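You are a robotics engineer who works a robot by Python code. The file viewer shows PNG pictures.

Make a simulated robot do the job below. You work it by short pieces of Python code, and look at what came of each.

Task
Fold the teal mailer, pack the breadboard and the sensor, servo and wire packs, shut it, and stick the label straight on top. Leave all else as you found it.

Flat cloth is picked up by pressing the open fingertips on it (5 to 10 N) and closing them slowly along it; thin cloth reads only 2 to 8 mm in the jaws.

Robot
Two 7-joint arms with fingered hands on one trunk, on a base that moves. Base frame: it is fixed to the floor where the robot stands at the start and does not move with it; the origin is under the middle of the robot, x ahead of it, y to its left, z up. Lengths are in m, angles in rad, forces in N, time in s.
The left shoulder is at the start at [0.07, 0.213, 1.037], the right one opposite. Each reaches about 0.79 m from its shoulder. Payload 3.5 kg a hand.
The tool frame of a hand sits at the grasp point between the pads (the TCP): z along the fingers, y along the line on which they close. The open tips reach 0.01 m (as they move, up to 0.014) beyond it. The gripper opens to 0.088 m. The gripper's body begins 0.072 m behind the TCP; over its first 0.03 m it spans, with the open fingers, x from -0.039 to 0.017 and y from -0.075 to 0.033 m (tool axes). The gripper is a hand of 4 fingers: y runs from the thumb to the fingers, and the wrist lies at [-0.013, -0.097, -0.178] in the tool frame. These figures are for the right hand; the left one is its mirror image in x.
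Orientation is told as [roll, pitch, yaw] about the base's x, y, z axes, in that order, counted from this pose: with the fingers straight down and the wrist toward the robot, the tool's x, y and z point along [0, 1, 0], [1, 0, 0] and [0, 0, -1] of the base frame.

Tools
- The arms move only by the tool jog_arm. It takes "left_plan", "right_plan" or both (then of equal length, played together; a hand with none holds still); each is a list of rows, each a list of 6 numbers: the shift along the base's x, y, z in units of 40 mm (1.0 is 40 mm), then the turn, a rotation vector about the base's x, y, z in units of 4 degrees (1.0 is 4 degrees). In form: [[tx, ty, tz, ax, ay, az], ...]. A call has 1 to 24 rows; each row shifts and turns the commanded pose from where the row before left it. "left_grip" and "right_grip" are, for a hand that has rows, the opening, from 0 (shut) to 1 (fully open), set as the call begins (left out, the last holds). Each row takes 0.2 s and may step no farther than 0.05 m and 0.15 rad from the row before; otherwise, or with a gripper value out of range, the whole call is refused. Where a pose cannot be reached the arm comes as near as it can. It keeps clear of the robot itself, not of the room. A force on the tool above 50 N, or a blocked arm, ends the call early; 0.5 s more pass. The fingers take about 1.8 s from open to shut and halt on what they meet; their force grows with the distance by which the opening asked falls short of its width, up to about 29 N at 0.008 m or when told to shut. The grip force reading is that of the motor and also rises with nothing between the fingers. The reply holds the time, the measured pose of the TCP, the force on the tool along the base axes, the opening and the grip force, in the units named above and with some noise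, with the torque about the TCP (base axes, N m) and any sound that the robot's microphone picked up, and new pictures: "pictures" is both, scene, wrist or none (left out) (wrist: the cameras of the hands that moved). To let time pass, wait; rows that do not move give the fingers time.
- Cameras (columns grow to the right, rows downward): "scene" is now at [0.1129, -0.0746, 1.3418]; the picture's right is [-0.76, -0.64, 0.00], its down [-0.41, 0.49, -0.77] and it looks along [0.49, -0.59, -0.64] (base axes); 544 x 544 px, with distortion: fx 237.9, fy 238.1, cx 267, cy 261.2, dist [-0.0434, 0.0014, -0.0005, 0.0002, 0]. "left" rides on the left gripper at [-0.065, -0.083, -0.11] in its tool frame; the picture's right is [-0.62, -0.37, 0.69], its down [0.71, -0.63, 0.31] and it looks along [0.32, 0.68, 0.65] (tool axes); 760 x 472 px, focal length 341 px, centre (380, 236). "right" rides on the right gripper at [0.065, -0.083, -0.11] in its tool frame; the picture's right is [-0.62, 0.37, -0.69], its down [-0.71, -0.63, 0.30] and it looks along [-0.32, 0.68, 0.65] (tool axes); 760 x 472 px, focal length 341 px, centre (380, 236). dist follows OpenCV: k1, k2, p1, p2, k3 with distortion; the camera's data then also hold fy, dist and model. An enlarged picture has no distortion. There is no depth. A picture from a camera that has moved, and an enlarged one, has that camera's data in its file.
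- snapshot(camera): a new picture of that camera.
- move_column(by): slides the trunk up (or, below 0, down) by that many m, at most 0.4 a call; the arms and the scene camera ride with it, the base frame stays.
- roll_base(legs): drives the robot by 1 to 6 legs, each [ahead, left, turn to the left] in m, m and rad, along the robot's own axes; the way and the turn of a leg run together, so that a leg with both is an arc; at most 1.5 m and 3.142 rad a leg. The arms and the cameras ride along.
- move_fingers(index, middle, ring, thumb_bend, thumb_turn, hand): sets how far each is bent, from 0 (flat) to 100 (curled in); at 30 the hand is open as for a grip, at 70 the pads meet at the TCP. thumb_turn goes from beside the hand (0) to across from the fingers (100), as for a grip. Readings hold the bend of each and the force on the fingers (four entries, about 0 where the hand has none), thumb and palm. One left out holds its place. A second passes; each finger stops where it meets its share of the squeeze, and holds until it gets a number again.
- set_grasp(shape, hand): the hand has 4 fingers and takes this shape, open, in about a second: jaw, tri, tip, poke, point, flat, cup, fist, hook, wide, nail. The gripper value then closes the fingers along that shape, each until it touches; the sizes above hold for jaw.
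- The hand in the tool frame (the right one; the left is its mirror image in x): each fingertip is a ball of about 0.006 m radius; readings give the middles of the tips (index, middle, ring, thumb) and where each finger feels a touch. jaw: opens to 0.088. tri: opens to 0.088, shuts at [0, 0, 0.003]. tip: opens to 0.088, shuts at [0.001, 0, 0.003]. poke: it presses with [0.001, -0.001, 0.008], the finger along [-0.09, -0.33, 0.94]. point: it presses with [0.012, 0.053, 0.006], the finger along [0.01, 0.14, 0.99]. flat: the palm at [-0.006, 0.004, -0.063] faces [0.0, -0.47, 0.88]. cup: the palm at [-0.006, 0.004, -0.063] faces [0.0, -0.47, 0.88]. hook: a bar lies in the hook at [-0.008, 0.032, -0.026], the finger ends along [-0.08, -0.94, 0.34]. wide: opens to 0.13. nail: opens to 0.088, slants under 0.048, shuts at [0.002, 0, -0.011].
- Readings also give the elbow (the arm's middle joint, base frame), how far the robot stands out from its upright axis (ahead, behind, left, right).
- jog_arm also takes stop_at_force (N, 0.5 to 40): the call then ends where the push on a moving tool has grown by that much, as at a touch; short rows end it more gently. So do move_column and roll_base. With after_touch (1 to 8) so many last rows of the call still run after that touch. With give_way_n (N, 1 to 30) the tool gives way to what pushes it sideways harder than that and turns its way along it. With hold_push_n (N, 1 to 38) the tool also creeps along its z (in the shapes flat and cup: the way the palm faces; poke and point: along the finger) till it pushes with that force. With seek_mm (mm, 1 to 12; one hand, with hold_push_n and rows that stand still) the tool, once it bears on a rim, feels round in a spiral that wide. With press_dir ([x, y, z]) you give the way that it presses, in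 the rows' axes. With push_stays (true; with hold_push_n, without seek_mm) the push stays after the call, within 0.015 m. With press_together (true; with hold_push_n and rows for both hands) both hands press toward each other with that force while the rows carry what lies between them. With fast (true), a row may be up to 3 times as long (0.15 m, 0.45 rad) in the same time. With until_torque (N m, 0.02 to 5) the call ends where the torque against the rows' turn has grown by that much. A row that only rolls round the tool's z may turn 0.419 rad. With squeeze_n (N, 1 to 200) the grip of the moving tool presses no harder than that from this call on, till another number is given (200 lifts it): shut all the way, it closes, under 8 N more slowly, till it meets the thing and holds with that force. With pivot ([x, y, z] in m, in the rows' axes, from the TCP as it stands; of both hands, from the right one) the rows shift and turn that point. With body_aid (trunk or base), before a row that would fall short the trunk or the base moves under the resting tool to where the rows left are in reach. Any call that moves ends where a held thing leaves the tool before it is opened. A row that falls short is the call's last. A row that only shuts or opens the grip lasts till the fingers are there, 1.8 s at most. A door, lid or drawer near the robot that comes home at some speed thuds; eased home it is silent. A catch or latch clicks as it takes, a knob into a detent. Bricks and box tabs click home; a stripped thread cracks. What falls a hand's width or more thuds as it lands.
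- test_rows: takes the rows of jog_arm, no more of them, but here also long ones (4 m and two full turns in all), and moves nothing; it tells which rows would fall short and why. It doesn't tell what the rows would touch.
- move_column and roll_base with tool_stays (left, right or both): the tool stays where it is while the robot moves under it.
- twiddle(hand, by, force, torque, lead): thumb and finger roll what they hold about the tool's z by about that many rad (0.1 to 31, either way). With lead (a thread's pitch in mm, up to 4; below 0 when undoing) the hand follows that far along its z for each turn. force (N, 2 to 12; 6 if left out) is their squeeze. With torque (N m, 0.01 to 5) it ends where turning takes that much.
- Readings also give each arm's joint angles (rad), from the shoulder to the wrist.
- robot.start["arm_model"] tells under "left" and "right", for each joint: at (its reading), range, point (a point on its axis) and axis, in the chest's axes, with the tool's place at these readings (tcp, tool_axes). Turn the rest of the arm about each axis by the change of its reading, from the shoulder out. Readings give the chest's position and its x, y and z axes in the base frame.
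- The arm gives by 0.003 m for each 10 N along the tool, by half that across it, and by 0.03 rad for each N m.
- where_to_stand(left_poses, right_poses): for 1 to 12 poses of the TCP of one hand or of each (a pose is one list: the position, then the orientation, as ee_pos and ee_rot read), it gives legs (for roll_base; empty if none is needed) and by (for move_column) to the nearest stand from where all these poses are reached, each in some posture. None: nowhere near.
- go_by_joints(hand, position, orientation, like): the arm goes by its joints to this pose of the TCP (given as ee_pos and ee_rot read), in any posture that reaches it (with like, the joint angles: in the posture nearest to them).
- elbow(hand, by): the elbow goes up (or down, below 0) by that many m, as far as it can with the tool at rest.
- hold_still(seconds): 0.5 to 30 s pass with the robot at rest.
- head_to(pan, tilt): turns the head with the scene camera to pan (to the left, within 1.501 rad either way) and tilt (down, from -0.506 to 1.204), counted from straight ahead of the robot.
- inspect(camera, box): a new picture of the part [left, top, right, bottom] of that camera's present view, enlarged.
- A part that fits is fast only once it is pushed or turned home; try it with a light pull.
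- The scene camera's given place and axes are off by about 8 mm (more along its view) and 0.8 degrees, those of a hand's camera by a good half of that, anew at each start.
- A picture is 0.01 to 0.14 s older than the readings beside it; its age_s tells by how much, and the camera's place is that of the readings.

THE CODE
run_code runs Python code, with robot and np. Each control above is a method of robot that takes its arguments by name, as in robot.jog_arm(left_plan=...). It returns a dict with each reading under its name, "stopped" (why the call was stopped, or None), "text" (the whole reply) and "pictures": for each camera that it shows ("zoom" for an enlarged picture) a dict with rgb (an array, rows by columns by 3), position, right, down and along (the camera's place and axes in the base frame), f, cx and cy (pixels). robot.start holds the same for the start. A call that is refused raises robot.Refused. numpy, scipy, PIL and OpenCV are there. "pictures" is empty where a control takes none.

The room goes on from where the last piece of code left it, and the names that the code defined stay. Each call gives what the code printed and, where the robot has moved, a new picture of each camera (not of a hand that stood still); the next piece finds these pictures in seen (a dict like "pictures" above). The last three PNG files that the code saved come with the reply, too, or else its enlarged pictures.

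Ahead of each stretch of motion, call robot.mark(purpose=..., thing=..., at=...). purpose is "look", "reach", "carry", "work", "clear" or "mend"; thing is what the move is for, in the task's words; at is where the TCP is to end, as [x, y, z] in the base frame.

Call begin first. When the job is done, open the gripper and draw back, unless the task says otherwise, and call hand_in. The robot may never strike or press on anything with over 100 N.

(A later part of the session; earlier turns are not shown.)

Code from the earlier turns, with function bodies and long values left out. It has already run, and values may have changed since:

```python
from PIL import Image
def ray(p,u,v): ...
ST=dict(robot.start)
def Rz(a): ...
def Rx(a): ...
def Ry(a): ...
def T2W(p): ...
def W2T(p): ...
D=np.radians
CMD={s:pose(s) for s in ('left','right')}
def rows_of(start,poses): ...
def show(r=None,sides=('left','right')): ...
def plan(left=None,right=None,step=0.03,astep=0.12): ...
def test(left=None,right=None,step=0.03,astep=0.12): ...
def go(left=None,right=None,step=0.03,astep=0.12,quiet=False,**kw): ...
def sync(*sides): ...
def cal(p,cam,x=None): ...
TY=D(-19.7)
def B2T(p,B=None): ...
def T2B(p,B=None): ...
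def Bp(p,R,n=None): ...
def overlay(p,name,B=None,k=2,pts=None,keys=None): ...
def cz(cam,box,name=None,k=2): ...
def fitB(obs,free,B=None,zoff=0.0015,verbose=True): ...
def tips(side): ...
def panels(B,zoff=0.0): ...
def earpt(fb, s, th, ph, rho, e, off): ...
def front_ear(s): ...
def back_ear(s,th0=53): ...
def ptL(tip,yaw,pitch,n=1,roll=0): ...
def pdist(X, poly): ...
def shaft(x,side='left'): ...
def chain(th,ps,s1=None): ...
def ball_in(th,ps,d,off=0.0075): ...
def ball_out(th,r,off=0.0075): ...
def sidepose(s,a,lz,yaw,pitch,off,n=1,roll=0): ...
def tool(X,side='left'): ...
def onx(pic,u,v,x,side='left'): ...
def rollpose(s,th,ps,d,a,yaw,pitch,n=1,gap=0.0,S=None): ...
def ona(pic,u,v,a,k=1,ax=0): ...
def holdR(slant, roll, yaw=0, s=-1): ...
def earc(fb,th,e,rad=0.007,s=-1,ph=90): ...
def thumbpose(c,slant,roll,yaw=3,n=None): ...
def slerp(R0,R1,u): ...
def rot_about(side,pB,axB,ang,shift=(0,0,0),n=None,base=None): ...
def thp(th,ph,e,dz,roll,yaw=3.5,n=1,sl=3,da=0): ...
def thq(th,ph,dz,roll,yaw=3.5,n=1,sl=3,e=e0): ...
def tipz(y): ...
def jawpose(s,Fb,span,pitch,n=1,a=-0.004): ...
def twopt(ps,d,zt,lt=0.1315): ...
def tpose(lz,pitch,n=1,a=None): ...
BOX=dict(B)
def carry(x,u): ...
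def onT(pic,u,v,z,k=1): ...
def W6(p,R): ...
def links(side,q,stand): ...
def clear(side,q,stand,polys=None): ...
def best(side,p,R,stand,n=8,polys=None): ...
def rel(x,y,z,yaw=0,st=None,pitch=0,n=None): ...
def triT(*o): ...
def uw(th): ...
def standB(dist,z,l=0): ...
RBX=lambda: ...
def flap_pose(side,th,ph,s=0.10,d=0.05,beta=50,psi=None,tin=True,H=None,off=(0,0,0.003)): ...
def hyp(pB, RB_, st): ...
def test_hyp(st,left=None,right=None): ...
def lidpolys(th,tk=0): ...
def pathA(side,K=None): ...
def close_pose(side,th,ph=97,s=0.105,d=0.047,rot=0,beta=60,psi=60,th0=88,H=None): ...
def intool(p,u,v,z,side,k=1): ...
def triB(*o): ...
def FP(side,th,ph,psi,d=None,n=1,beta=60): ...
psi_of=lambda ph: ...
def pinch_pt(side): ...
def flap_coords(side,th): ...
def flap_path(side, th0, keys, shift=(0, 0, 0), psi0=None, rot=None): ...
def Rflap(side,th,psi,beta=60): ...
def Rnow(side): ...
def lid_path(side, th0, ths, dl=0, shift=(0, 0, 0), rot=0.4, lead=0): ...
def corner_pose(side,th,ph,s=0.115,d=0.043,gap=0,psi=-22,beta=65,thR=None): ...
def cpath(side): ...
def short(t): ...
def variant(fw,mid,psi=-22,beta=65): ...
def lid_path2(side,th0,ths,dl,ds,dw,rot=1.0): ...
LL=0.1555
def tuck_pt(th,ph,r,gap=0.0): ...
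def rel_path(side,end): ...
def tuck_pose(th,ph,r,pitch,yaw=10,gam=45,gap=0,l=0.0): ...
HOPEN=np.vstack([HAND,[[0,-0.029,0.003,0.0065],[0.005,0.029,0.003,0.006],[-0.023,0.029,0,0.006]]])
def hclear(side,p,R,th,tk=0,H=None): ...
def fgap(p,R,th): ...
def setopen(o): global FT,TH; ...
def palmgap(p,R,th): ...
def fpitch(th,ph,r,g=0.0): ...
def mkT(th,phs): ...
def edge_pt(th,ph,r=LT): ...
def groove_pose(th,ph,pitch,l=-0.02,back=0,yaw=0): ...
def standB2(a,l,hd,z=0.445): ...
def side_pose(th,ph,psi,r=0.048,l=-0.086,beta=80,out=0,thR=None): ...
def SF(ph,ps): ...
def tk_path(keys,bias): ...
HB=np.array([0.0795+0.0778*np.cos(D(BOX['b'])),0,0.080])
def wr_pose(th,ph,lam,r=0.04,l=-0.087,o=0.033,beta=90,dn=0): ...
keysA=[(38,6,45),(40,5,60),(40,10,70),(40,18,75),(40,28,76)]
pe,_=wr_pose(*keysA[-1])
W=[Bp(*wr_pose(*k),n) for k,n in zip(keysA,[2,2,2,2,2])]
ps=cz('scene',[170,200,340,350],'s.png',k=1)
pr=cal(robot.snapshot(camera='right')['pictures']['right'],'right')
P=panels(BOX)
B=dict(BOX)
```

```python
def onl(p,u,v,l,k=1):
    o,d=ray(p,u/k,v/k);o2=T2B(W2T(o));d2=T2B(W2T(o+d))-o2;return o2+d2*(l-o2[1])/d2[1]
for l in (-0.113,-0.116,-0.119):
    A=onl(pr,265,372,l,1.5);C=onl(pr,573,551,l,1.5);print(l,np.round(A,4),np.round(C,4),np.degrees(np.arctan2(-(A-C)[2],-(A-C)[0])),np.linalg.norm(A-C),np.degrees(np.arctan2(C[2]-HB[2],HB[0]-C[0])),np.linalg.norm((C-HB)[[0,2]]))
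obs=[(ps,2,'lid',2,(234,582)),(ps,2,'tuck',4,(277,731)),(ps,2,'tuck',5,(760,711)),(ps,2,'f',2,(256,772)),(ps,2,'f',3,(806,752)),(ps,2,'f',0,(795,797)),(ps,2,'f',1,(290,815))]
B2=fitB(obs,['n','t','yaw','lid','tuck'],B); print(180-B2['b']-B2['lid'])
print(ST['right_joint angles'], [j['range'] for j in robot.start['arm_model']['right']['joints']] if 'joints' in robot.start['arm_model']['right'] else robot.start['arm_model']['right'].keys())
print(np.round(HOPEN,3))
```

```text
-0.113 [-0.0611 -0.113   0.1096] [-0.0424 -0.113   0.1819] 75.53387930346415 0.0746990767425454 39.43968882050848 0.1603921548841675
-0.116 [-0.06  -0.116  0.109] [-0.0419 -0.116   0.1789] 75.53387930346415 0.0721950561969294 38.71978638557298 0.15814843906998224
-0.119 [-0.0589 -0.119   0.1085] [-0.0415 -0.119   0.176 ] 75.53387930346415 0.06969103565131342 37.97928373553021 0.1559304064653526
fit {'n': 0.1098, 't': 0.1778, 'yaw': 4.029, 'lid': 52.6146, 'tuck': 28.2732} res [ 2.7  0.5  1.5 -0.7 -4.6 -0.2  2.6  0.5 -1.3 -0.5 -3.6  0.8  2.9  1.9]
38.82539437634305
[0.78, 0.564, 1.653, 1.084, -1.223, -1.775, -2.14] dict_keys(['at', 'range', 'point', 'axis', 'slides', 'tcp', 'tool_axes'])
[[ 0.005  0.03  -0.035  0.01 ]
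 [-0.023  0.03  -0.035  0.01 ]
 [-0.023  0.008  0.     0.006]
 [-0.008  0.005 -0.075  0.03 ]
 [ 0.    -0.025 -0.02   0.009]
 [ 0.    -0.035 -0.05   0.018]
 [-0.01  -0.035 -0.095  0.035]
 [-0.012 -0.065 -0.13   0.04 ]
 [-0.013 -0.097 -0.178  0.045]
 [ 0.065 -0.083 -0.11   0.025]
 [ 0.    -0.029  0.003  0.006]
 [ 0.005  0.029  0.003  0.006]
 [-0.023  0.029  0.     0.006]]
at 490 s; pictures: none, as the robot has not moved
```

```python
BOX.update({k:B2[k] for k in('n','t','yaw','lid','tuck')}); sync('right')
print(np.round(tips('right'),4))
Rc=Rnow('right')
def c_pose(th,ph,r,l=-0.090,roll=0,off=(0.005,0.002,0.002),bias=0):
    q=edge_pt(th,ph,r);dirn=(HB-q)*[1,0,1];dirn/=np.linalg.norm(dirn);R=Ry(-D(roll))@Rc
    return q+[0,l,0]+bias*dirn-R@np.array(off),R
kC=[(39.5,38,0.049,-0.089,2,0.001),(40,48,0.053,-0.090,4,0.002),(40.5,60,0.055,-0.090,6,0.003),(41,72,0.055,-0.091,8,0.003),(42,82,0.055,-0.092,10,0.003)]
W=[Bp(*c_pose(th,ph,r_,l,ro,bias=b),2) for th,ph,r_,l,ro,b in kC]
print(np.round(T2B(W2T(CMD['right'][0])),4),[np.round(T2B(W2T(w[0])),4) for w in W])
t=robot.test_rows(right_plan=rows_of(CMD['right'],plan(right=W)['right']));print(short(t['text']))
if 'every row' in t['text']:
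    robot.mark(purpose='work',thing='tuck of the teal mailer',at=[float(x) for x in W[-1][0]])
    r=go(right=W,right_grip=0,squeeze_n=10,stop_at_force=16)
    show(sides=('left',));print(np.round(tips('right'),4)); print(ST['right_fingertips'])
    ps=cz('scene',[170,200,340,350],'s.png',k=1)
    pr=cal(robot.snapshot(camera='right')['pictures']['right'],'right')
```

```text
[[-0.0901 -0.0855  0.1963]
 [-0.082  -0.0868  0.2065]
 [-0.0805 -0.0884  0.2219]
 [-0.0642 -0.0888  0.1795]]
[-0.0701 -0.0882  0.1907] [array([-0.0828, -0.0911,  0.1834]), array([-0.0846, -0.0921,  0.1755]), array([-0.0823, -0.0921,  0.1653]), array([-0.0768, -0.0931,  0.1565]), array([-0.0702, -0.0941,  0.1517])]
every row is in reach
right T [0.0438 0.0795 0.1519] rpy [ -90.6  -16.6 -176.2] err [-2.6  0.5  0.2] F [-6.5  0.2  3.6] w 0.0092 ff [9.6, 0.1, 0.0, 0.0, 5.5, 0.1] q [ 0.82  0.55  1.52  0.98 -1.1  -1.82 -2.5 ] elb [-0.05 -0.2   0.26]
  + left_touch [[-0.0091, 0.0443, -0.0117], None, None, None]
  + right_touch [[0.0069, 0.0168, 0.0044], None, None, [0.0015, -0.0008, 0.0006]]
  + right joints allow a turn about the tool's z of [6.283, -0.349]
left T [0.2078 0.1435 0.061 ] rpy [ -7.4   0.8 -84.1] err [ 0.   0.5 -2.3] F [ 5.8  0.7 -1.4] w 0.0778 ff [6.0, 0.1, 0.0, 0.0, 0.1, 0.0] q [ 1.4  -0.12  0.57  0.48 -0.09 -0.98 -1.42] elb [-0.03  0.31  0.37]
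[[-0.0919 -0.089   0.1538]
 [-0.0721 -0.0926  0.1612]
 [-0.0709 -0.0937  0.1756]
 [-0.0713 -0.0931  0.1451]]
[[0.0037, 0.0189, 0.0043], [-0.0091, 0.0021, 0.0009], [-0.0232, 0.005, 0.0], [0.0061, -0.0033, 0.0003]]
at 492 s; pictures: scene, right, s.png
```

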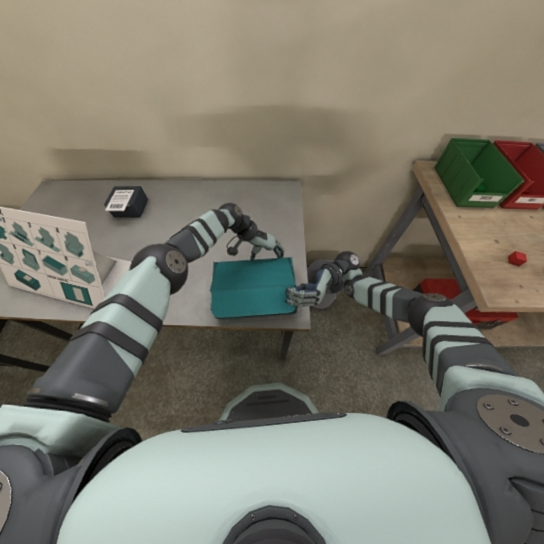

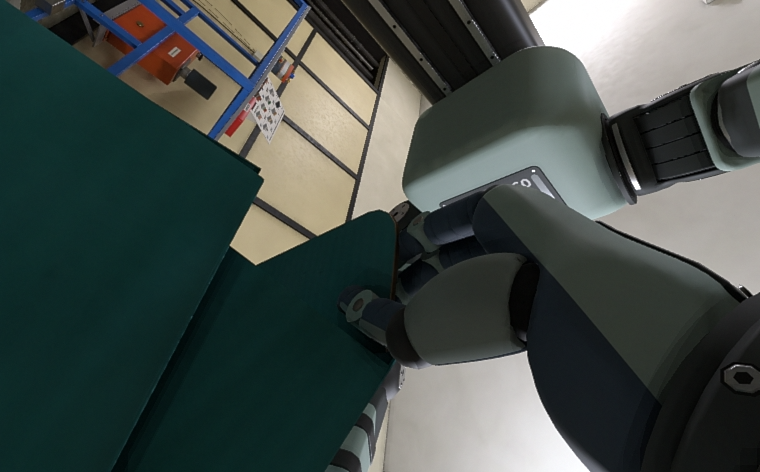

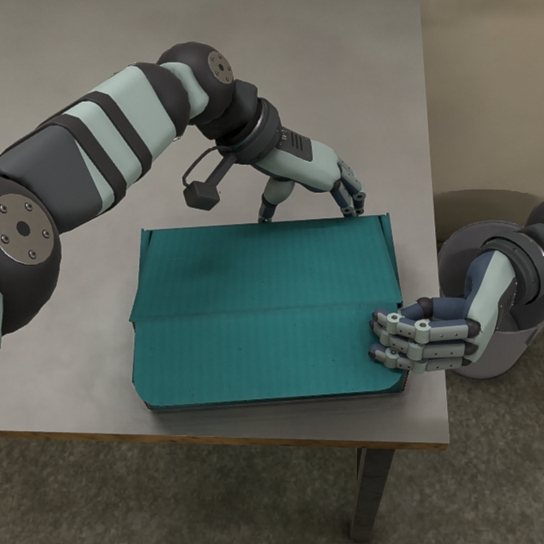

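```python
obs=[(ps,1,'lid',2,(130.5,320)),(ps,1,'lid',3,(402,302)),(ps,1,'tuck',4,(156,407)),(ps,1,'tuck',5,(383,392)),(ps,1,'lid',1,(151,231)),(ps,1,'lid',0,(380,216))]
B2=fitB(obs,['n','t','yaw','lid','tuck'],BOX); print(180-B2['b']-B2['lid'])
overlay(ps,'o.png',B2,k=2,keys=['lid','tuck','f','oL','oR'])
overlay(pr,'o2.png',B2,k=1.5)
```

```text
fit {'n': 0.1122, 't': 0.1753, 'yaw': 5.6861, 'lid': 62.5595, 'tuck': 37.0242} res [-0.7  1.4 -0.3  1.6  2.6 -1.6 -1.9 -1.8  3.1  0.5 -2.9  1.7]
28.880492622921587
at 492 s; pictures: o.png, o2.png
```

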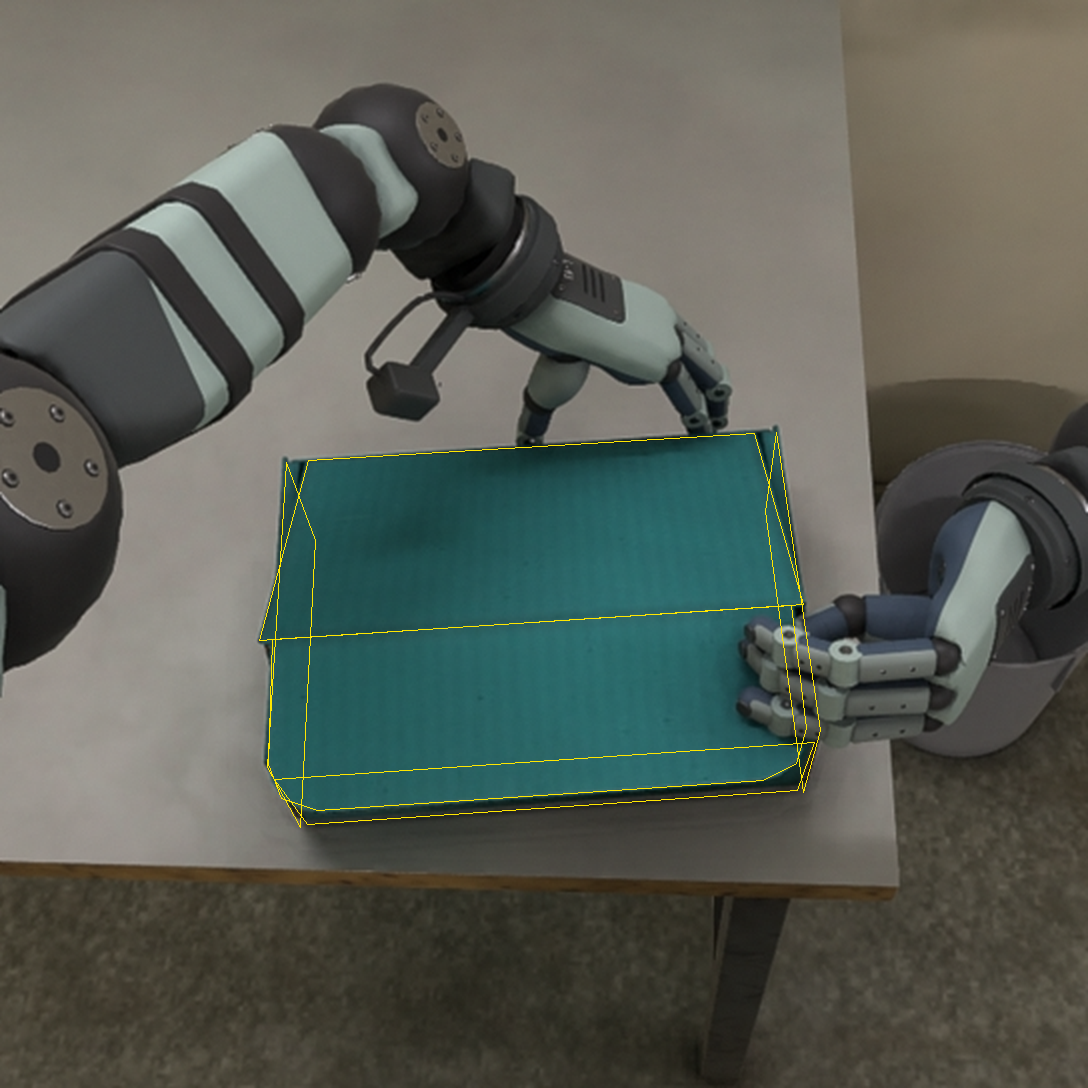

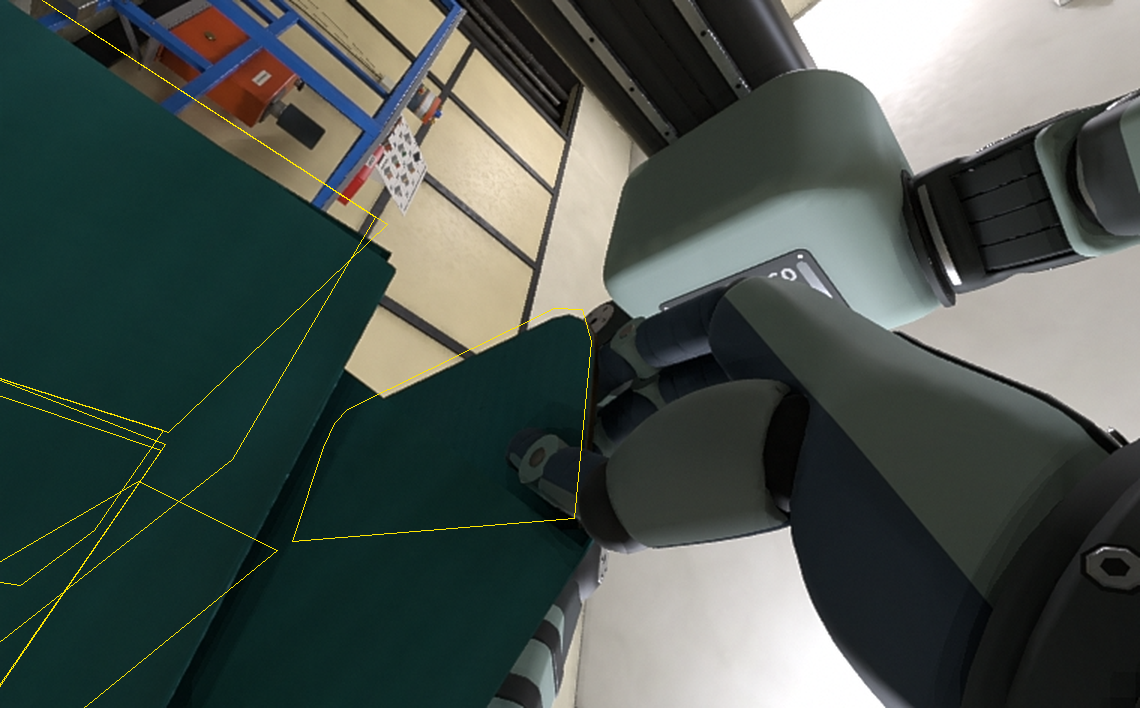

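```python
BOX.update({k:B2[k] for k in('n','t','yaw','lid','tuck')}); sync('right','left')
print(np.round(tips('right'),4),np.round(tips('left'),4))
def pin_pose(th,ph,lead,r=0.052,l=-0.089,beta=72,tilt=8,off=(0.004,0.0,0.002),bias=0,dn=0):
    u,w=uw(th);e=np.cos(D(ph))*u+np.sin(D(ph))*w;n=np.sin(D(ph))*u-np.cos(D(ph))*w
    z=np.sin(D(beta))*np.array([0,1.,0])-np.cos(D(beta))*e
    R=np.stack([np.cross(n,z),n,z],1)@Rz(-D(lead))@Rx(D(tilt))
    q=edge_pt(th,ph,r);dirn=(HB-q)*[1,0,1];dirn/=np.linalg.norm(dirn)
    return q+[0,l,0]+bias*dirn+dn*n-R@np.array(off),R
M1=[Bp(*pin_pose(33,33,58,0.036,-0.090,85,2),2),Bp(*pin_pose(38,27,50,0.046,-0.089,78,5),2),Bp(*pin_pose(42,24,42,0.052,-0.089,72,8),2)]
for w in M1: print(np.round(T2B(W2T(w[0])),4),np.round(Rz(-TY-D(BOX['yaw']))@w[1],2).T.tolist())
M3=[Bp(*pin_pose(th,ph,ld)) for th,ph,ld in[(42,35,36),(43,50,34),(45,70,32),(47,88,28)]]
test(right=M1+M3)
for k in [(47,88,28)]:
    p,R=pin_pose(*k);print(np.round(p+HOPEN[:,:3]@R.T,3))
```

```text
[[-0.0965 -0.0837  0.1538]
 [-0.0769 -0.0879  0.1612]
 [-0.0756 -0.0889  0.1756]
 [-0.0761 -0.0883  0.1451]] [[ 0.0887 -0.0858  0.058 ]
 [ 0.1008 -0.0853  0.0558]
 [ 0.1143 -0.0865  0.0576]
 [ 0.0919  0.0055  0.0594]]
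[-0.0831 -0.0922  0.1681] [[-0.53, 0.05, -0.85], [-0.84, 0.11, 0.53], [0.12, 0.99, -0.02]]
[-0.0837 -0.0915  0.1873] [[-0.76, 0.13, -0.63], [-0.59, 0.24, 0.77], [0.26, 0.96, -0.11]]
[-0.0807 -0.0917  0.2022] [[-0.88, 0.23, -0.42], [-0.33, 0.34, 0.88], [0.34, 0.91, -0.22]]
TEST {'right': 16} every row is in reach
right fingertips at the last pose, as now bent (base frame): [[0.244, -0.895, 0.946], [0.259, -0.91, 0.951], [0.259, -0.914, 0.965], [0.259, -0.908, 0.935]]
[[-0.104 -0.115  0.165]
 [-0.095 -0.122  0.19 ]
 [-0.063 -0.096  0.187]
 [-0.092 -0.162  0.161]
 [-0.049 -0.117  0.15 ]
 [-0.051 -0.148  0.142]
 [-0.063 -0.192  0.144]
 [-0.049 -0.233  0.129]
 [-0.038 -0.286  0.11 ]
 [-0.051 -0.198  0.055]
 [-0.037 -0.097  0.152]
 [-0.089 -0.08   0.17 ]
 [-0.081 -0.09   0.195]]
at 492 s; pictures: scene
```

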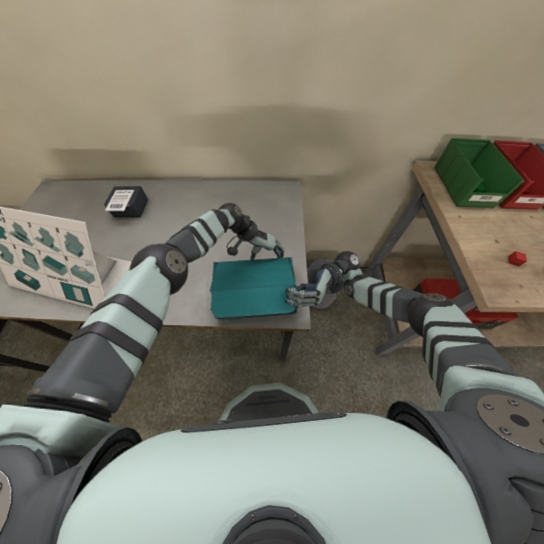

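```python
robot.mark(purpose='mend',thing='tuck of the teal mailer (grip slid)',at=[float(x) for x in M1[-1][0]])
r=go(right=[(M1[0][0],M1[0][1],3)]+M1[1:],right_grip=0.03/0.088,astep=0.14)
show(sides=('left',));print(np.round(tips('right'),4)); print(ST['right_fingertips'])
ps=cz('scene',[170,200,340,350],'s.png',k=1)
pr=cal(robot.snapshot(camera='right')['pictures']['right'],'right')
```

```text
right T [0.0438 0.075  0.2016] rpy [-62.  -61.2 140.3] err [ 2.9 -1.1 -0.6] F [ 0.2  0.6 -0.3] w 0.0279 ff [0.1, 0.1, 0.0, 0.1, 0.0, 0.1] q [ 1.04  0.93  1.06  1.69 -1.   -0.89 -2.26] elb [-0.08 -0.3   0.34]
  + right joints allow a turn about the tool's z of [2.443, -1.047]
left T [0.2055 0.1423 0.0618] rpy [ -7.6   0.6 -84.8] err [-2.3 -1.1  0.8] F [-0.5  0.5 -0.7] w 0.078 ff [0.1, 0.1, 0.0, 0.0, 0.0, 0.0] q [ 1.4  -0.12  0.57  0.48 -0.1  -0.99 -1.43] elb [-0.03  0.31  0.37]
[[-0.0888 -0.0827  0.2166]
 [-0.0769 -0.0843  0.2219]
 [-0.065  -0.0911  0.2301]
 [-0.0703 -0.0973  0.1825]]
[[0.0055, 0.0204, 0.0024], [-0.0076, 0.0204, 0.0038], [-0.023, 0.0213, -0.0002], [0.0005, -0.0208, 0.0031]]
at 495 s; pictures: scene, right, s.png
```

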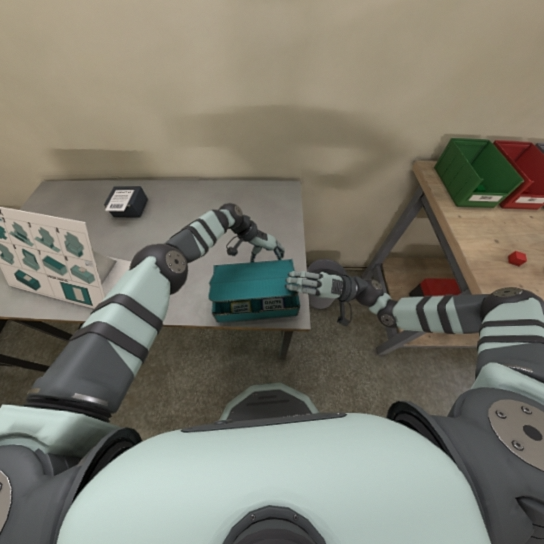

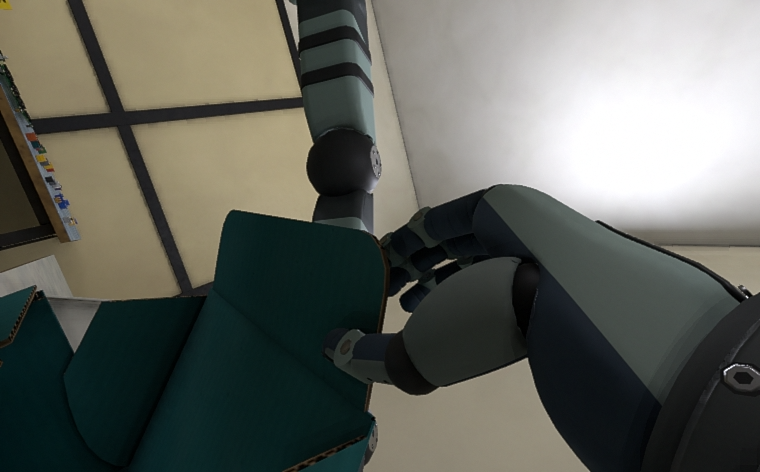

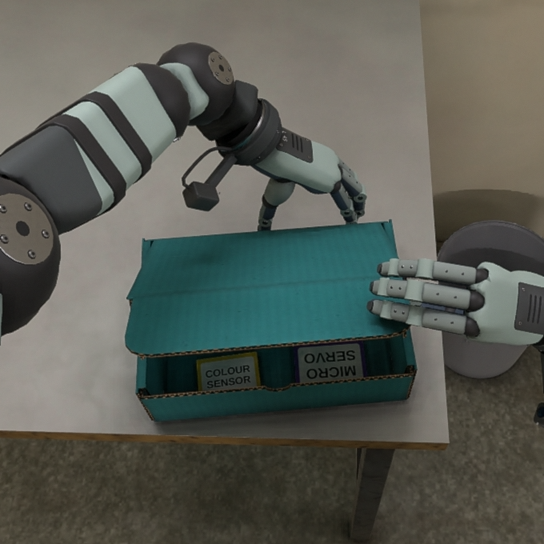

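```python
obs=[(ps,1,'lid',2,(126,298)),(ps,1,'tuck',4,(146,357)),(ps,1,'lid',1,(153,238.5)),(ps,1,'lid',0,(383,221)),(ps,1,'f',2,(139,398)),(ps,1,'f',3,(414,374)),(ps,1,'f',1,(154,421)),(ps,1,'f',0,(406,399)),
     (pr,1,'lid',2,(211,289)),(pr,1,'tuck',4,(234,210))]
B2=fitB(obs,['n','t','yaw','lid','tuck'],BOX); print(180-B2['b']-B2['lid'])
overlay(ps,'o.png',B2,k=2,keys=['lid','tuck','f','oL','oR'])
overlay(pr,'o2.png',B2,k=1.5,keys=['lid','tuck','f','oL','oR','flL'])
```

```text
fit {'n': 0.1048, 't': 0.1717, 'yaw': 6.5092, 'lid': 50.9899, 'tuck': 15.3241} res [ 1.2 -0.3  2.2 -2.2  1.9  0.9 -4.   1.6  1.3 -0.3 -2.2  1.4  2.6 -1.3 -3.2  0.3 -0.3 -1.6 -1.4 -0.4]
40.450170457679576
at 495 s; pictures: o.png, o2.png
```

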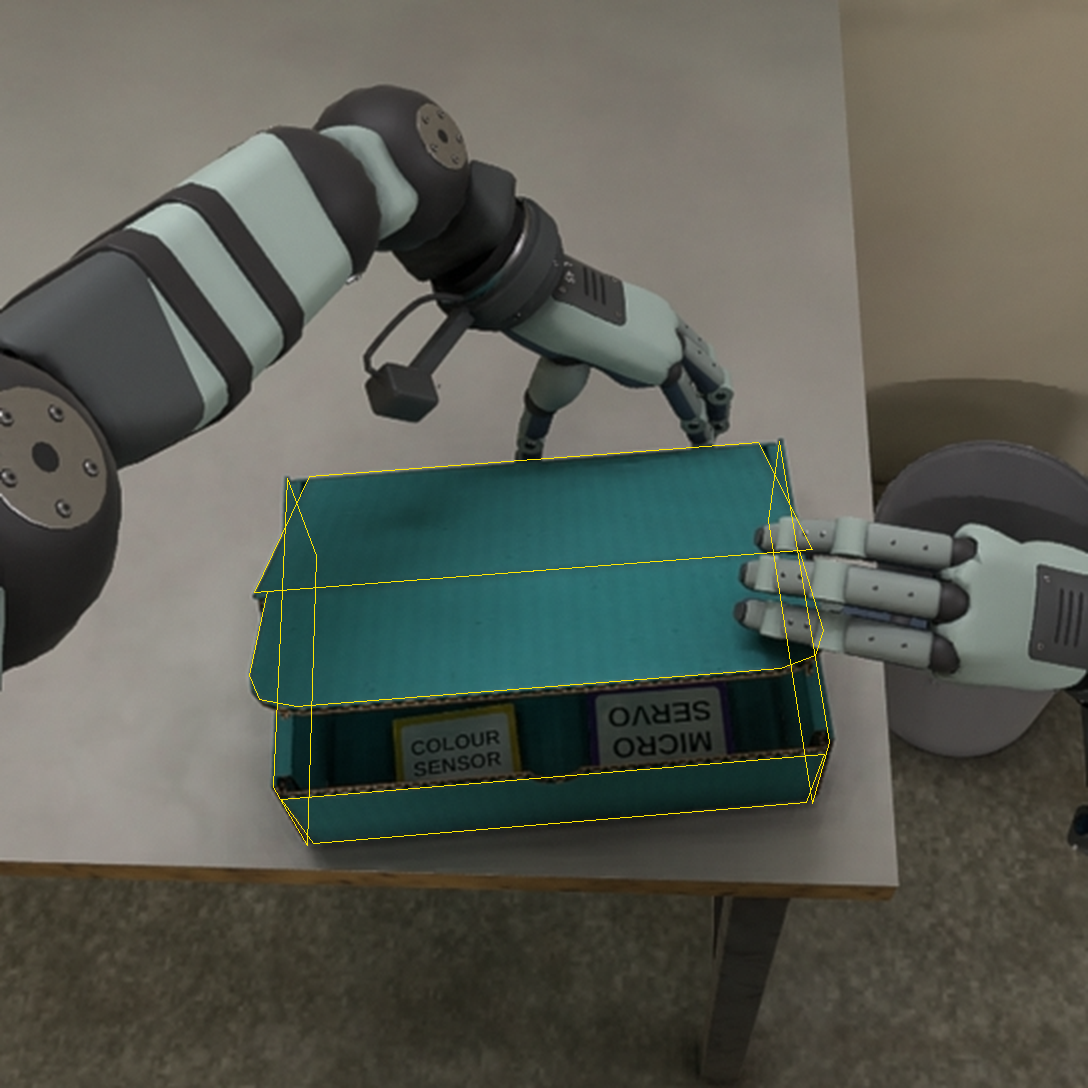

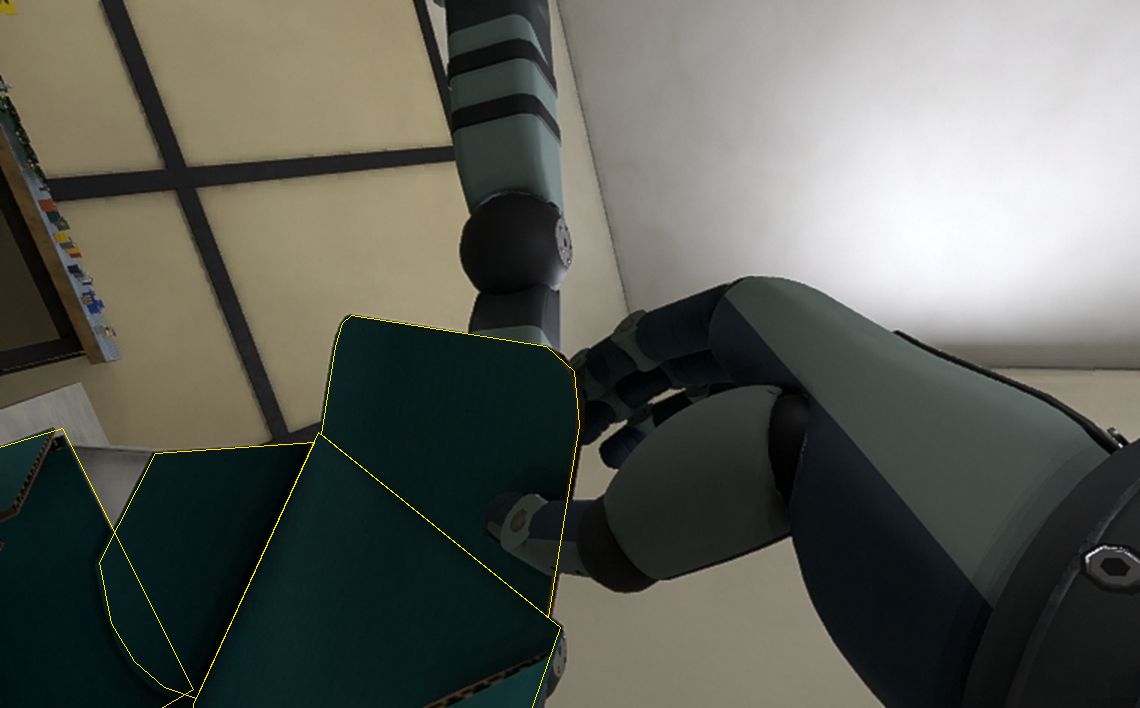

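```python
BOX.update({k:B2[k] for k in('n','t','yaw','lid','tuck')}); sync('right','left')
print(np.round(tips('right'),4),np.round(tips('left'),4))
def in_tuck(X,th,ph):
    u,w=uw(th);e=np.cos(D(ph))*u+np.sin(D(ph))*w;n=np.sin(D(ph))*u-np.cos(D(ph))*w;d=X-(HB+LL*u)
    return np.round(np.stack([d@e,d@n,X[:,1]],1),4)
print(in_tuck(tips('right'),40.45,15.3))
p,R=pin_pose(40.5,20,42,0.053,-0.089); print(np.round(p,4),np.round(T2B(W2T(CMD['right'][0])),4),np.round(R.T,2),np.round(Rnow('right').T,2))
```

```text
[[-0.0823 -0.0786  0.2166]
 [-0.0703 -0.0804  0.2219]
 [-0.0586 -0.0874  0.2301]
 [-0.0639 -0.0935  0.1825]] [[ 0.0904 -0.0865  0.0588]
 [ 0.1044 -0.0849  0.0567]
 [ 0.1178 -0.0865  0.0585]
 [ 0.0979  0.0061  0.0601]]
[[ 0.0563  0.013  -0.0786]
 [ 0.0477  0.0229 -0.0804]
 [ 0.0405  0.0353 -0.0874]
 [ 0.0252 -0.0101 -0.0935]]
[-0.0835 -0.0917  0.2015] [-0.0715 -0.0892  0.2016] [[-0.9   0.23 -0.38]
 [-0.29  0.34  0.89]
 [ 0.33  0.91 -0.24]] [[-0.87  0.23 -0.42]
 [-0.33  0.35  0.88]
 [ 0.35  0.91 -0.23]]
at 495 s; pictures: none, as the robot has not moved
```

```python
Wg=Bp(*pin_pose(40.5,18,40,0.052,-0.088),2)
robot.mark(purpose='reach',thing='tuck of the teal mailer',at=[float(x) for x in Wg[0]])
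r=go(right=[Wg],quiet=True)
print(in_tuck(tips('right'),40.45,15.3))
Wg2=Bp(*pin_pose(40.5,24,36,0.052,-0.088),3)
r=go(right=[Wg2,(Wg2[0],Wg2[1],3)],right_grip=0,squeeze_n=26)
show(sides=('left',));print(np.round(tips('right'),4)); print(ST['right_fingertips'])
ps=cz('scene',[170,200,340,350],'s.png',k=1)
pr=cal(robot.snapshot(camera='right')['pictures']['right'],'right')
```

```text
[[ 0.0636  0.0124 -0.0799]
 [ 0.0545  0.0199 -0.0825]
 [ 0.0459  0.0314 -0.0896]
 [ 0.0356 -0.0155 -0.0947]]
right T [0.0327 0.0728 0.1979] rpy [-58.4 -66.  137.2] err [0.8 0.8 0.3] F [0.2 0.2 0.1] w 0.0038 ff [6.6, 5.2, 0.1, 0.0, 11.6, 0.1] q [ 0.98  0.93  1.07  1.7  -1.05 -0.89 -2.19] elb [-0.08 -0.29  0.33]
  + left_mean force [0.04, 0.18, -0.33]
  + right_mean force [0.46, -0.43, 0.56]
  + right_touch [[0.0079, 0.0111, 0.0027], [-0.0065, 0.0007, 0.0056], None, [-0.0004, -0.0003, 0.0005]]
  + right joints allow a turn about the tool's z of [2.443, -1.047]
left T [0.2055 0.1423 0.0617] rpy [ -7.6   0.6 -84.8] err [ 0.   0.  -0.1] F [ 0.   1.1 -0.8] w 0.078 ff [0.1, 0.0, 0.1, 0.0, 0.2, 0.0] q [ 1.4  -0.12  0.57  0.48 -0.1  -0.99 -1.43] elb [-0.03  0.31  0.37]
[[-0.0888 -0.0828  0.2091]
 [-0.0735 -0.0888  0.2039]
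 [-0.0629 -0.0944  0.2096]
 [-0.0829 -0.0888  0.1948]]
[[0.0033, 0.0141, 0.0023], [-0.0102, 0.0034, 0.003], [-0.0231, 0.0041, 0.0002], [0.0015, -0.0024, 0.0018]]
at 497 s; pictures: scene, right, s.png
```

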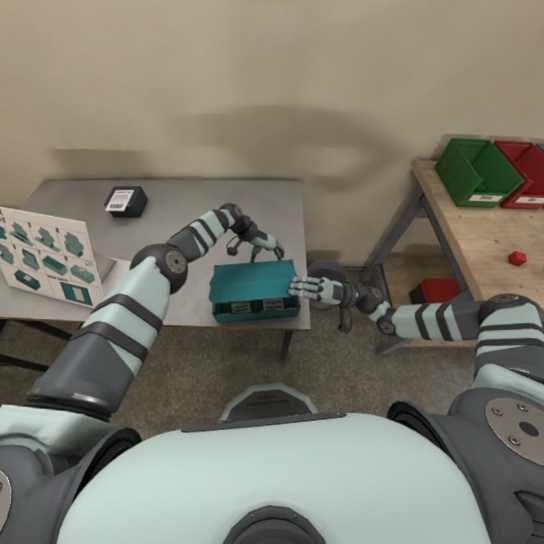

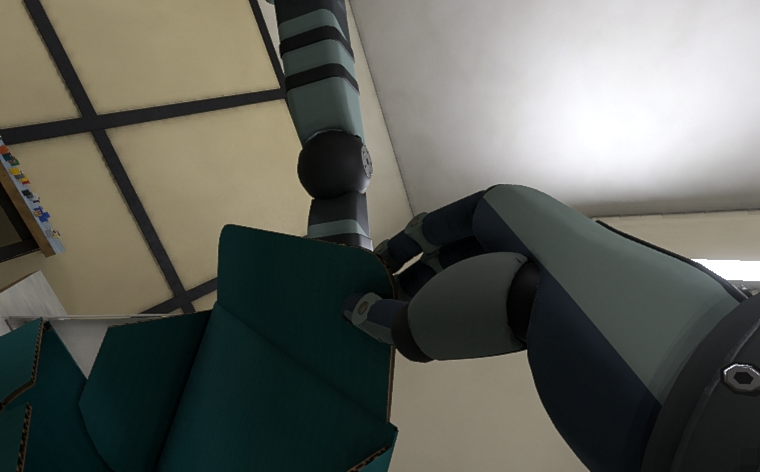

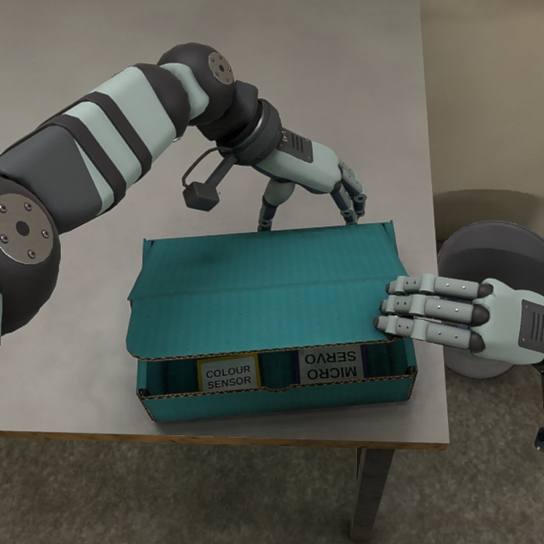

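```python
obs=[(ps,1,'lid',2,(127,299.5)),(ps,1,'tuck',4,(147,360)),(ps,1,'lid',1,(153.5,238.5)),(ps,1,'lid',0,(384,221)),(ps,1,'f',2,(139.5,398)),(ps,1,'f',3,(415,374)),(ps,1,'f',1,(154.5,421)),(ps,1,'f',0,(407,399)),
     (pr,1,'lid',2,(213,304)),(pr,1,'tuck',4,(232,224))]
B2=fitB(obs,['n','t','yaw','lid','tuck'],BOX); BOX.update({k:B2[k] for k in('n','t','yaw','lid','tuck')})
th0=180-BOX['b']-BOX['lid'];ph0=BOX['tuck'];print(th0,ph0,in_tuck(tips('right'),th0,ph0))
sync('right')
def tframe(th,ph):
    u,w=uw(th);e=np.cos(D(ph))*u+np.sin(D(ph))*w;n=np.sin(D(ph))*u-np.cos(D(ph))*w
    return HB+LL*u,np.stack([e,n,[0,1.,0]],1)
def grab():
    global G0
    o,F=tframe(th0,ph0);tp=tips('right');c=(tp[0]+tp[3])/2;p=T2B(W2T(CMD['right'][0]));R=Rnow('right')
    G0=(F.T@(c-o),R.T@(c-p),F.T@R)
def carry(th,ph,roll=0,bias=0,dl=0,extra=np.eye(3)):
    o,F=tframe(th,ph);c=o+F@G0[0];R=Ry(-D(roll))@F@G0[2]@extra
    dirn=(HB-c)*[1,0,1];dirn/=np.linalg.norm(dirn)
    return c+bias*dirn+[0,dl,0]-R@G0[1],R
grab()
K1=[(41,27,6,0.003),(42,38,9,0.006),(44,50,9,0.006),(46,62,8,0.006)]
K2=[(47,75,4,0.006),(48,88,-2,0.006)]
W1=[Bp(*carry(*k),3) for k in K1];W2=[Bp(*carry(*k),3) for k in K2]
t=test(right=W1+W2)
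if 'every row' in t['text']:
    robot.mark(purpose='work',thing='tuck of the teal mailer',at=[float(x) for x in W1[-1][0]])
    r=go(right=W1,right_grip=0,squeeze_n=28,stop_at_force=16)
    show(sides=('left',));print(np.round(tips('right'),4)); print(ST['right_fingertips'])
    ps=cz('scene',[170,200,340,350],'s.png',k=1)
    pr=cal(robot.snapshot(camera='right')['pictures']['right'],'right')
```

```text
fit {'n': 0.1048, 't': 0.1711, 'yaw': 6.5, 'lid': 51.5586, 'tuck': 14.2311} res [ 1.4 -0.   2.4 -3.9  2.2  0.8 -4.2  1.7  1.7 -0.3 -2.3  1.5  2.8 -1.3 -3.4  0.3 -0.3 -2.8 -2.8 -0.3]
39.881424586794445 14.231061923724909 [[ 0.0586  0.0045 -0.0822]
 [ 0.0425  0.0064 -0.0882]
 [ 0.0355  0.0161 -0.0937]
 [ 0.0471 -0.0059 -0.0882]]
TEST {'right': 18} every row is in reach
right fingertips at the last pose, as now bent (base frame): [[0.248, -0.899, 0.938], [0.258, -0.908, 0.948], [0.256, -0.914, 0.962], [0.26, -0.909, 0.937]]
right T [0.0452 0.0741 0.1736] rpy [-97.9 -23.2 167. ] err [-3.2 -0.5  0.4] F [-7.9 -1.3  5.4] w 0.0011 ff [35.4, 0.0, 0.1, 0.0, 29.6, 0.1] q [ 0.87  0.72  1.21  1.26 -1.26 -1.29 -2.66] elb [-0.07 -0.25  0.29]
  + left_touch [[-0.0083, 0.0454, 0.0042], None, None, None]
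  + right_touch [[0.0115, 0.0118, 0.004], None, None, [0.0142, 0.012, -0.0054]]
  + right joints allow a turn about the tool's z of [6.283, -0.349]
left T [0.2073 0.1427 0.0624] rpy [ -7.3   0.7 -84.2] err [1.8 0.4 0.6] F [ 6.2 -0.  -0.6] w 0.0792 ff [6.2, 0.1, 0.0, 0.0, 0.1, 0.0] q [ 1.39 -0.13  0.57  0.47 -0.09 -0.99 -1.42] elb [-0.03  0.31  0.37]
[[-0.083  -0.0801  0.1714]
 [-0.0619 -0.0964  0.1773]
 [-0.0644 -0.0956  0.1953]
 [-0.087  -0.0859  0.1617]]
[[0.0086, 0.0132, 0.0035], [-0.0078, -0.0078, -0.0026], [-0.0232, 0.0017, -0.0006], [0.0172, 0.011, -0.0045]]
at 500 s; pictures: scene, right, s.png
```

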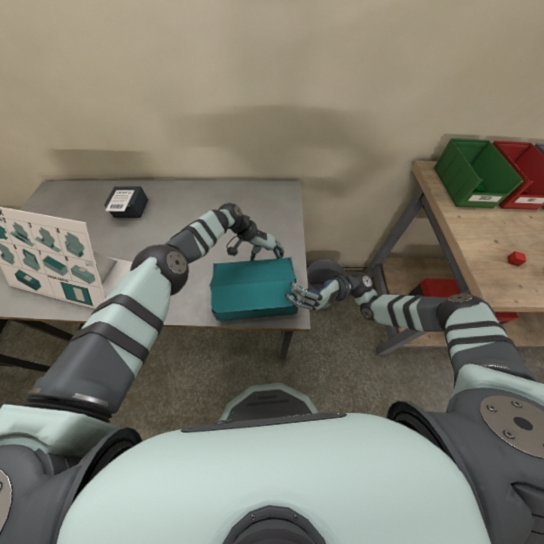

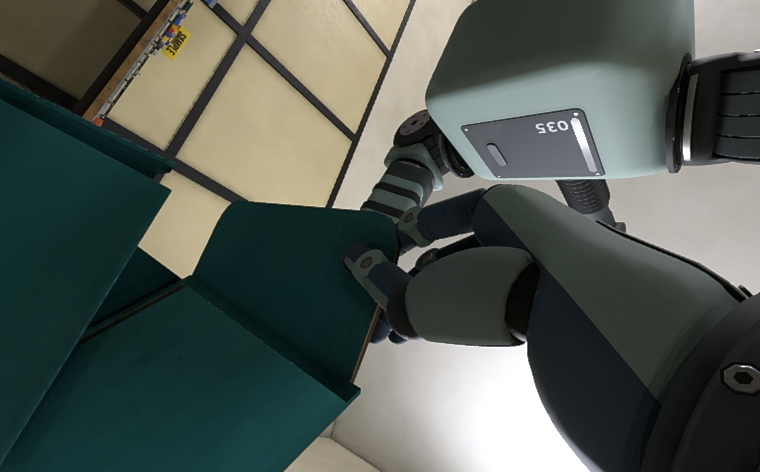

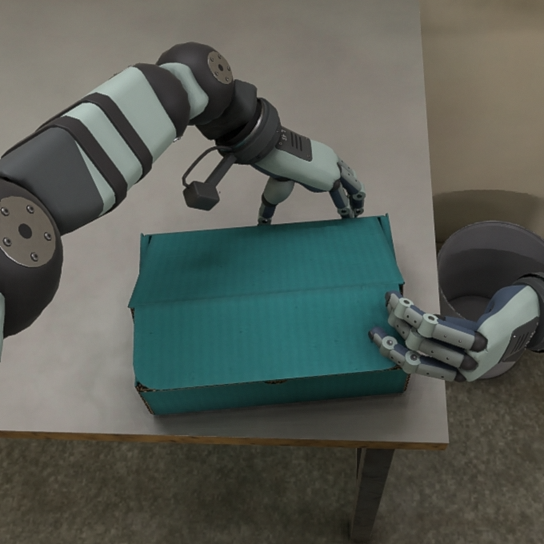

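```python
obs=[(ps,1,'lid',2,(128,306)),(ps,1,'tuck',4,(156,391)),(ps,1,'lid',1,(152,234.5)),(ps,1,'lid',0,(379,216)),(ps,1,'lid',3,(403,282)),(ps,1,'f',1,(154,415)),(ps,1,'f',0,(404,392)),
     (pr,1,'lid',2,(188,277)),(pr,1,'tuck',4,(240,201))]
B2=fitB(obs,['n','t','yaw','lid','tuck'],BOX); BOX.update({k:B2[k] for k in('n','t','yaw','lid','tuck')})
th0=180-BOX['b']-BOX['lid'];ph0=BOX['tuck'];print(th0,ph0,in_tuck(tips('right'),th0,ph0))
overlay(ps,'o.png',B2,k=2,keys=['lid','tuck','f','oL','oR'])
overlay(pr,'o2.png',B2,k=1.5,keys=['lid','tuck','f','oL','oR','flL'])
o,F=tframe(th0,ph0);print(np.round(F.T@Rnow('right'),2)); print(ST['right_finger bends'] if 'right_finger bends' in ST else [k for k in ST if k.startswith('right')])
```

```text
fit {'n': 0.1104, 't': 0.174, 'yaw': 6.9349, 'lid': 55.5323, 'tuck': 37.3321} res [ 0.7  0.2  1.9 -4.1  1.3  1.1 -3.1  1.6  0.6  1.   2.1 -0.2 -3.4  0.7  0.5 -3.1 -1.5  0.7]
35.90777586655004 37.332083179761575 [[ 0.0451  0.0013 -0.0817]
 [ 0.0239  0.0067 -0.0982]
 [ 0.026   0.0248 -0.0974]
 [ 0.0493 -0.0083 -0.0874]]
[[ 0.34  0.86 -0.39]
 [-0.91  0.41  0.11]
 [ 0.25  0.32  0.92]]
['right_ee_pos', 'right_ee_rot', 'right_contact_force', 'right_moment', 'right_width', 'right_finger_force', 'right_shape', 'right_bend', 'right_finger forces', 'right_fingertips', 'right_joint angles', 'right_elbow', "right joints allow a turn about the tool's z of", 'right_mean force', 'right_touch', 'right_still pressing with']
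at 500 s; pictures: o.png, o2.png
```

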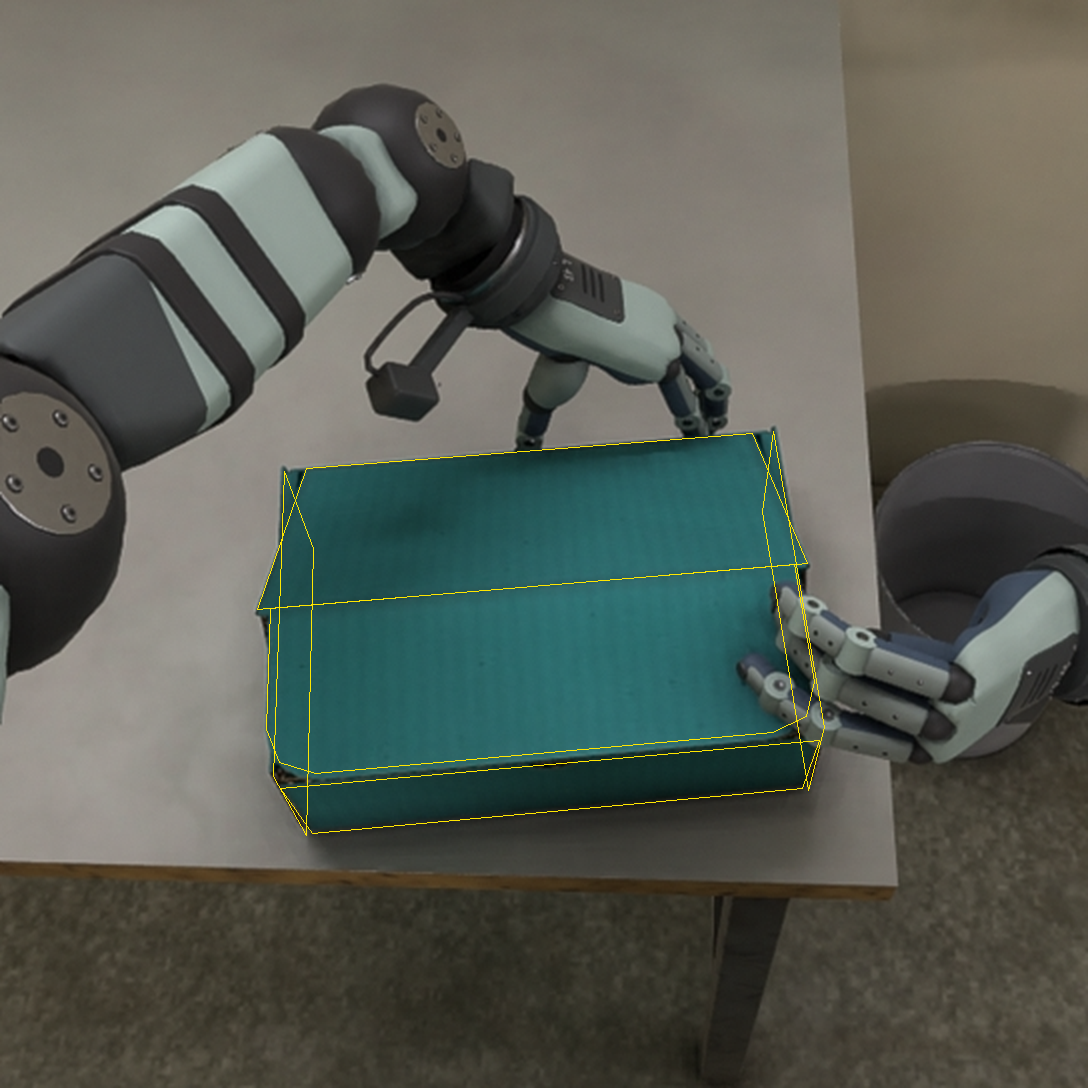

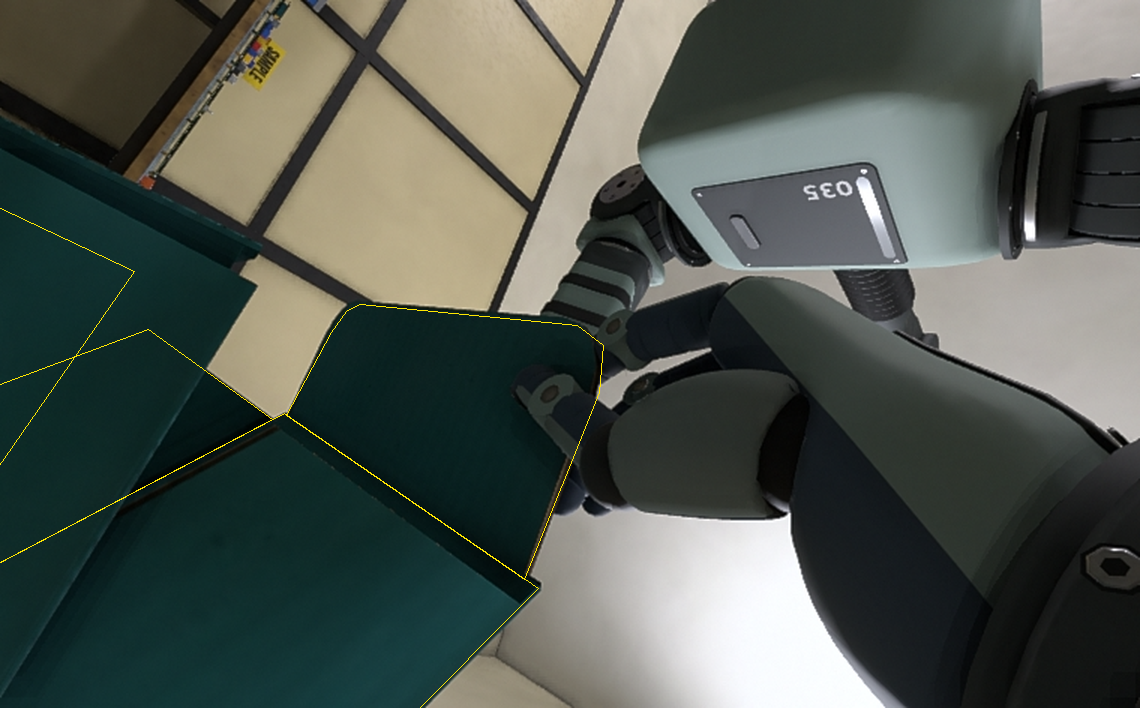

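```python
print(robot.start['arm_model']['right']['range'],ST['right_bend'],ST['right_moment'])
grab();print(np.round(G0[0],4))
for rl in (0,-8,-16,-24):
    K=[(40,50,rl/4,0.002),(44,62,rl/2,0.002),(47,74,rl*.75,0.002),(50,86,rl,0.002)]
    W=[Bp(*carry(*k),3) for k in K]
    t=robot.test_rows(right_plan=rows_of(CMD['right'],plan(right=W)['right']));print(rl,short(t['text']))
    p,R=carry(*K[-1]);print(np.round((p+HOPEN[:,:3]@R.T)[[4,5,8,9]],3).tolist())
```

```text
[[-1.15192, 2.96706], [-0.40143, 2.56563], [-2.56563, 2.56563], [0.03491, 2.51327], [-1.46608, 1.46608], [-2.00713, 2.00713], [-3.00197, 3.00197]] [65.0, 76.0, 71.0, 83.0, 93.0] [0.18, 0.06, 0.01]
[ 0.0472 -0.0035 -0.0846]
0 every row is in reach
[[-0.024, -0.117, 0.181], [-0.022, -0.148, 0.173], [0.001, -0.288, 0.156], [0.025, -0.202, 0.102]]
-8 every row is in reach
[[-0.022, -0.117, 0.177], [-0.021, -0.148, 0.169], [-0.002, -0.288, 0.148], [0.015, -0.202, 0.092]]
-16 every row is in reach
[[-0.021, -0.117, 0.173], [-0.021, -0.148, 0.165], [-0.005, -0.288, 0.142], [0.003, -0.202, 0.083]]
-24 every row is in reach
[[-0.021, -0.117, 0.168], [-0.022, -0.148, 0.16], [-0.009, -0.288, 0.135], [-0.009, -0.202, 0.076]]
at 500 s; pictures: scene
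```

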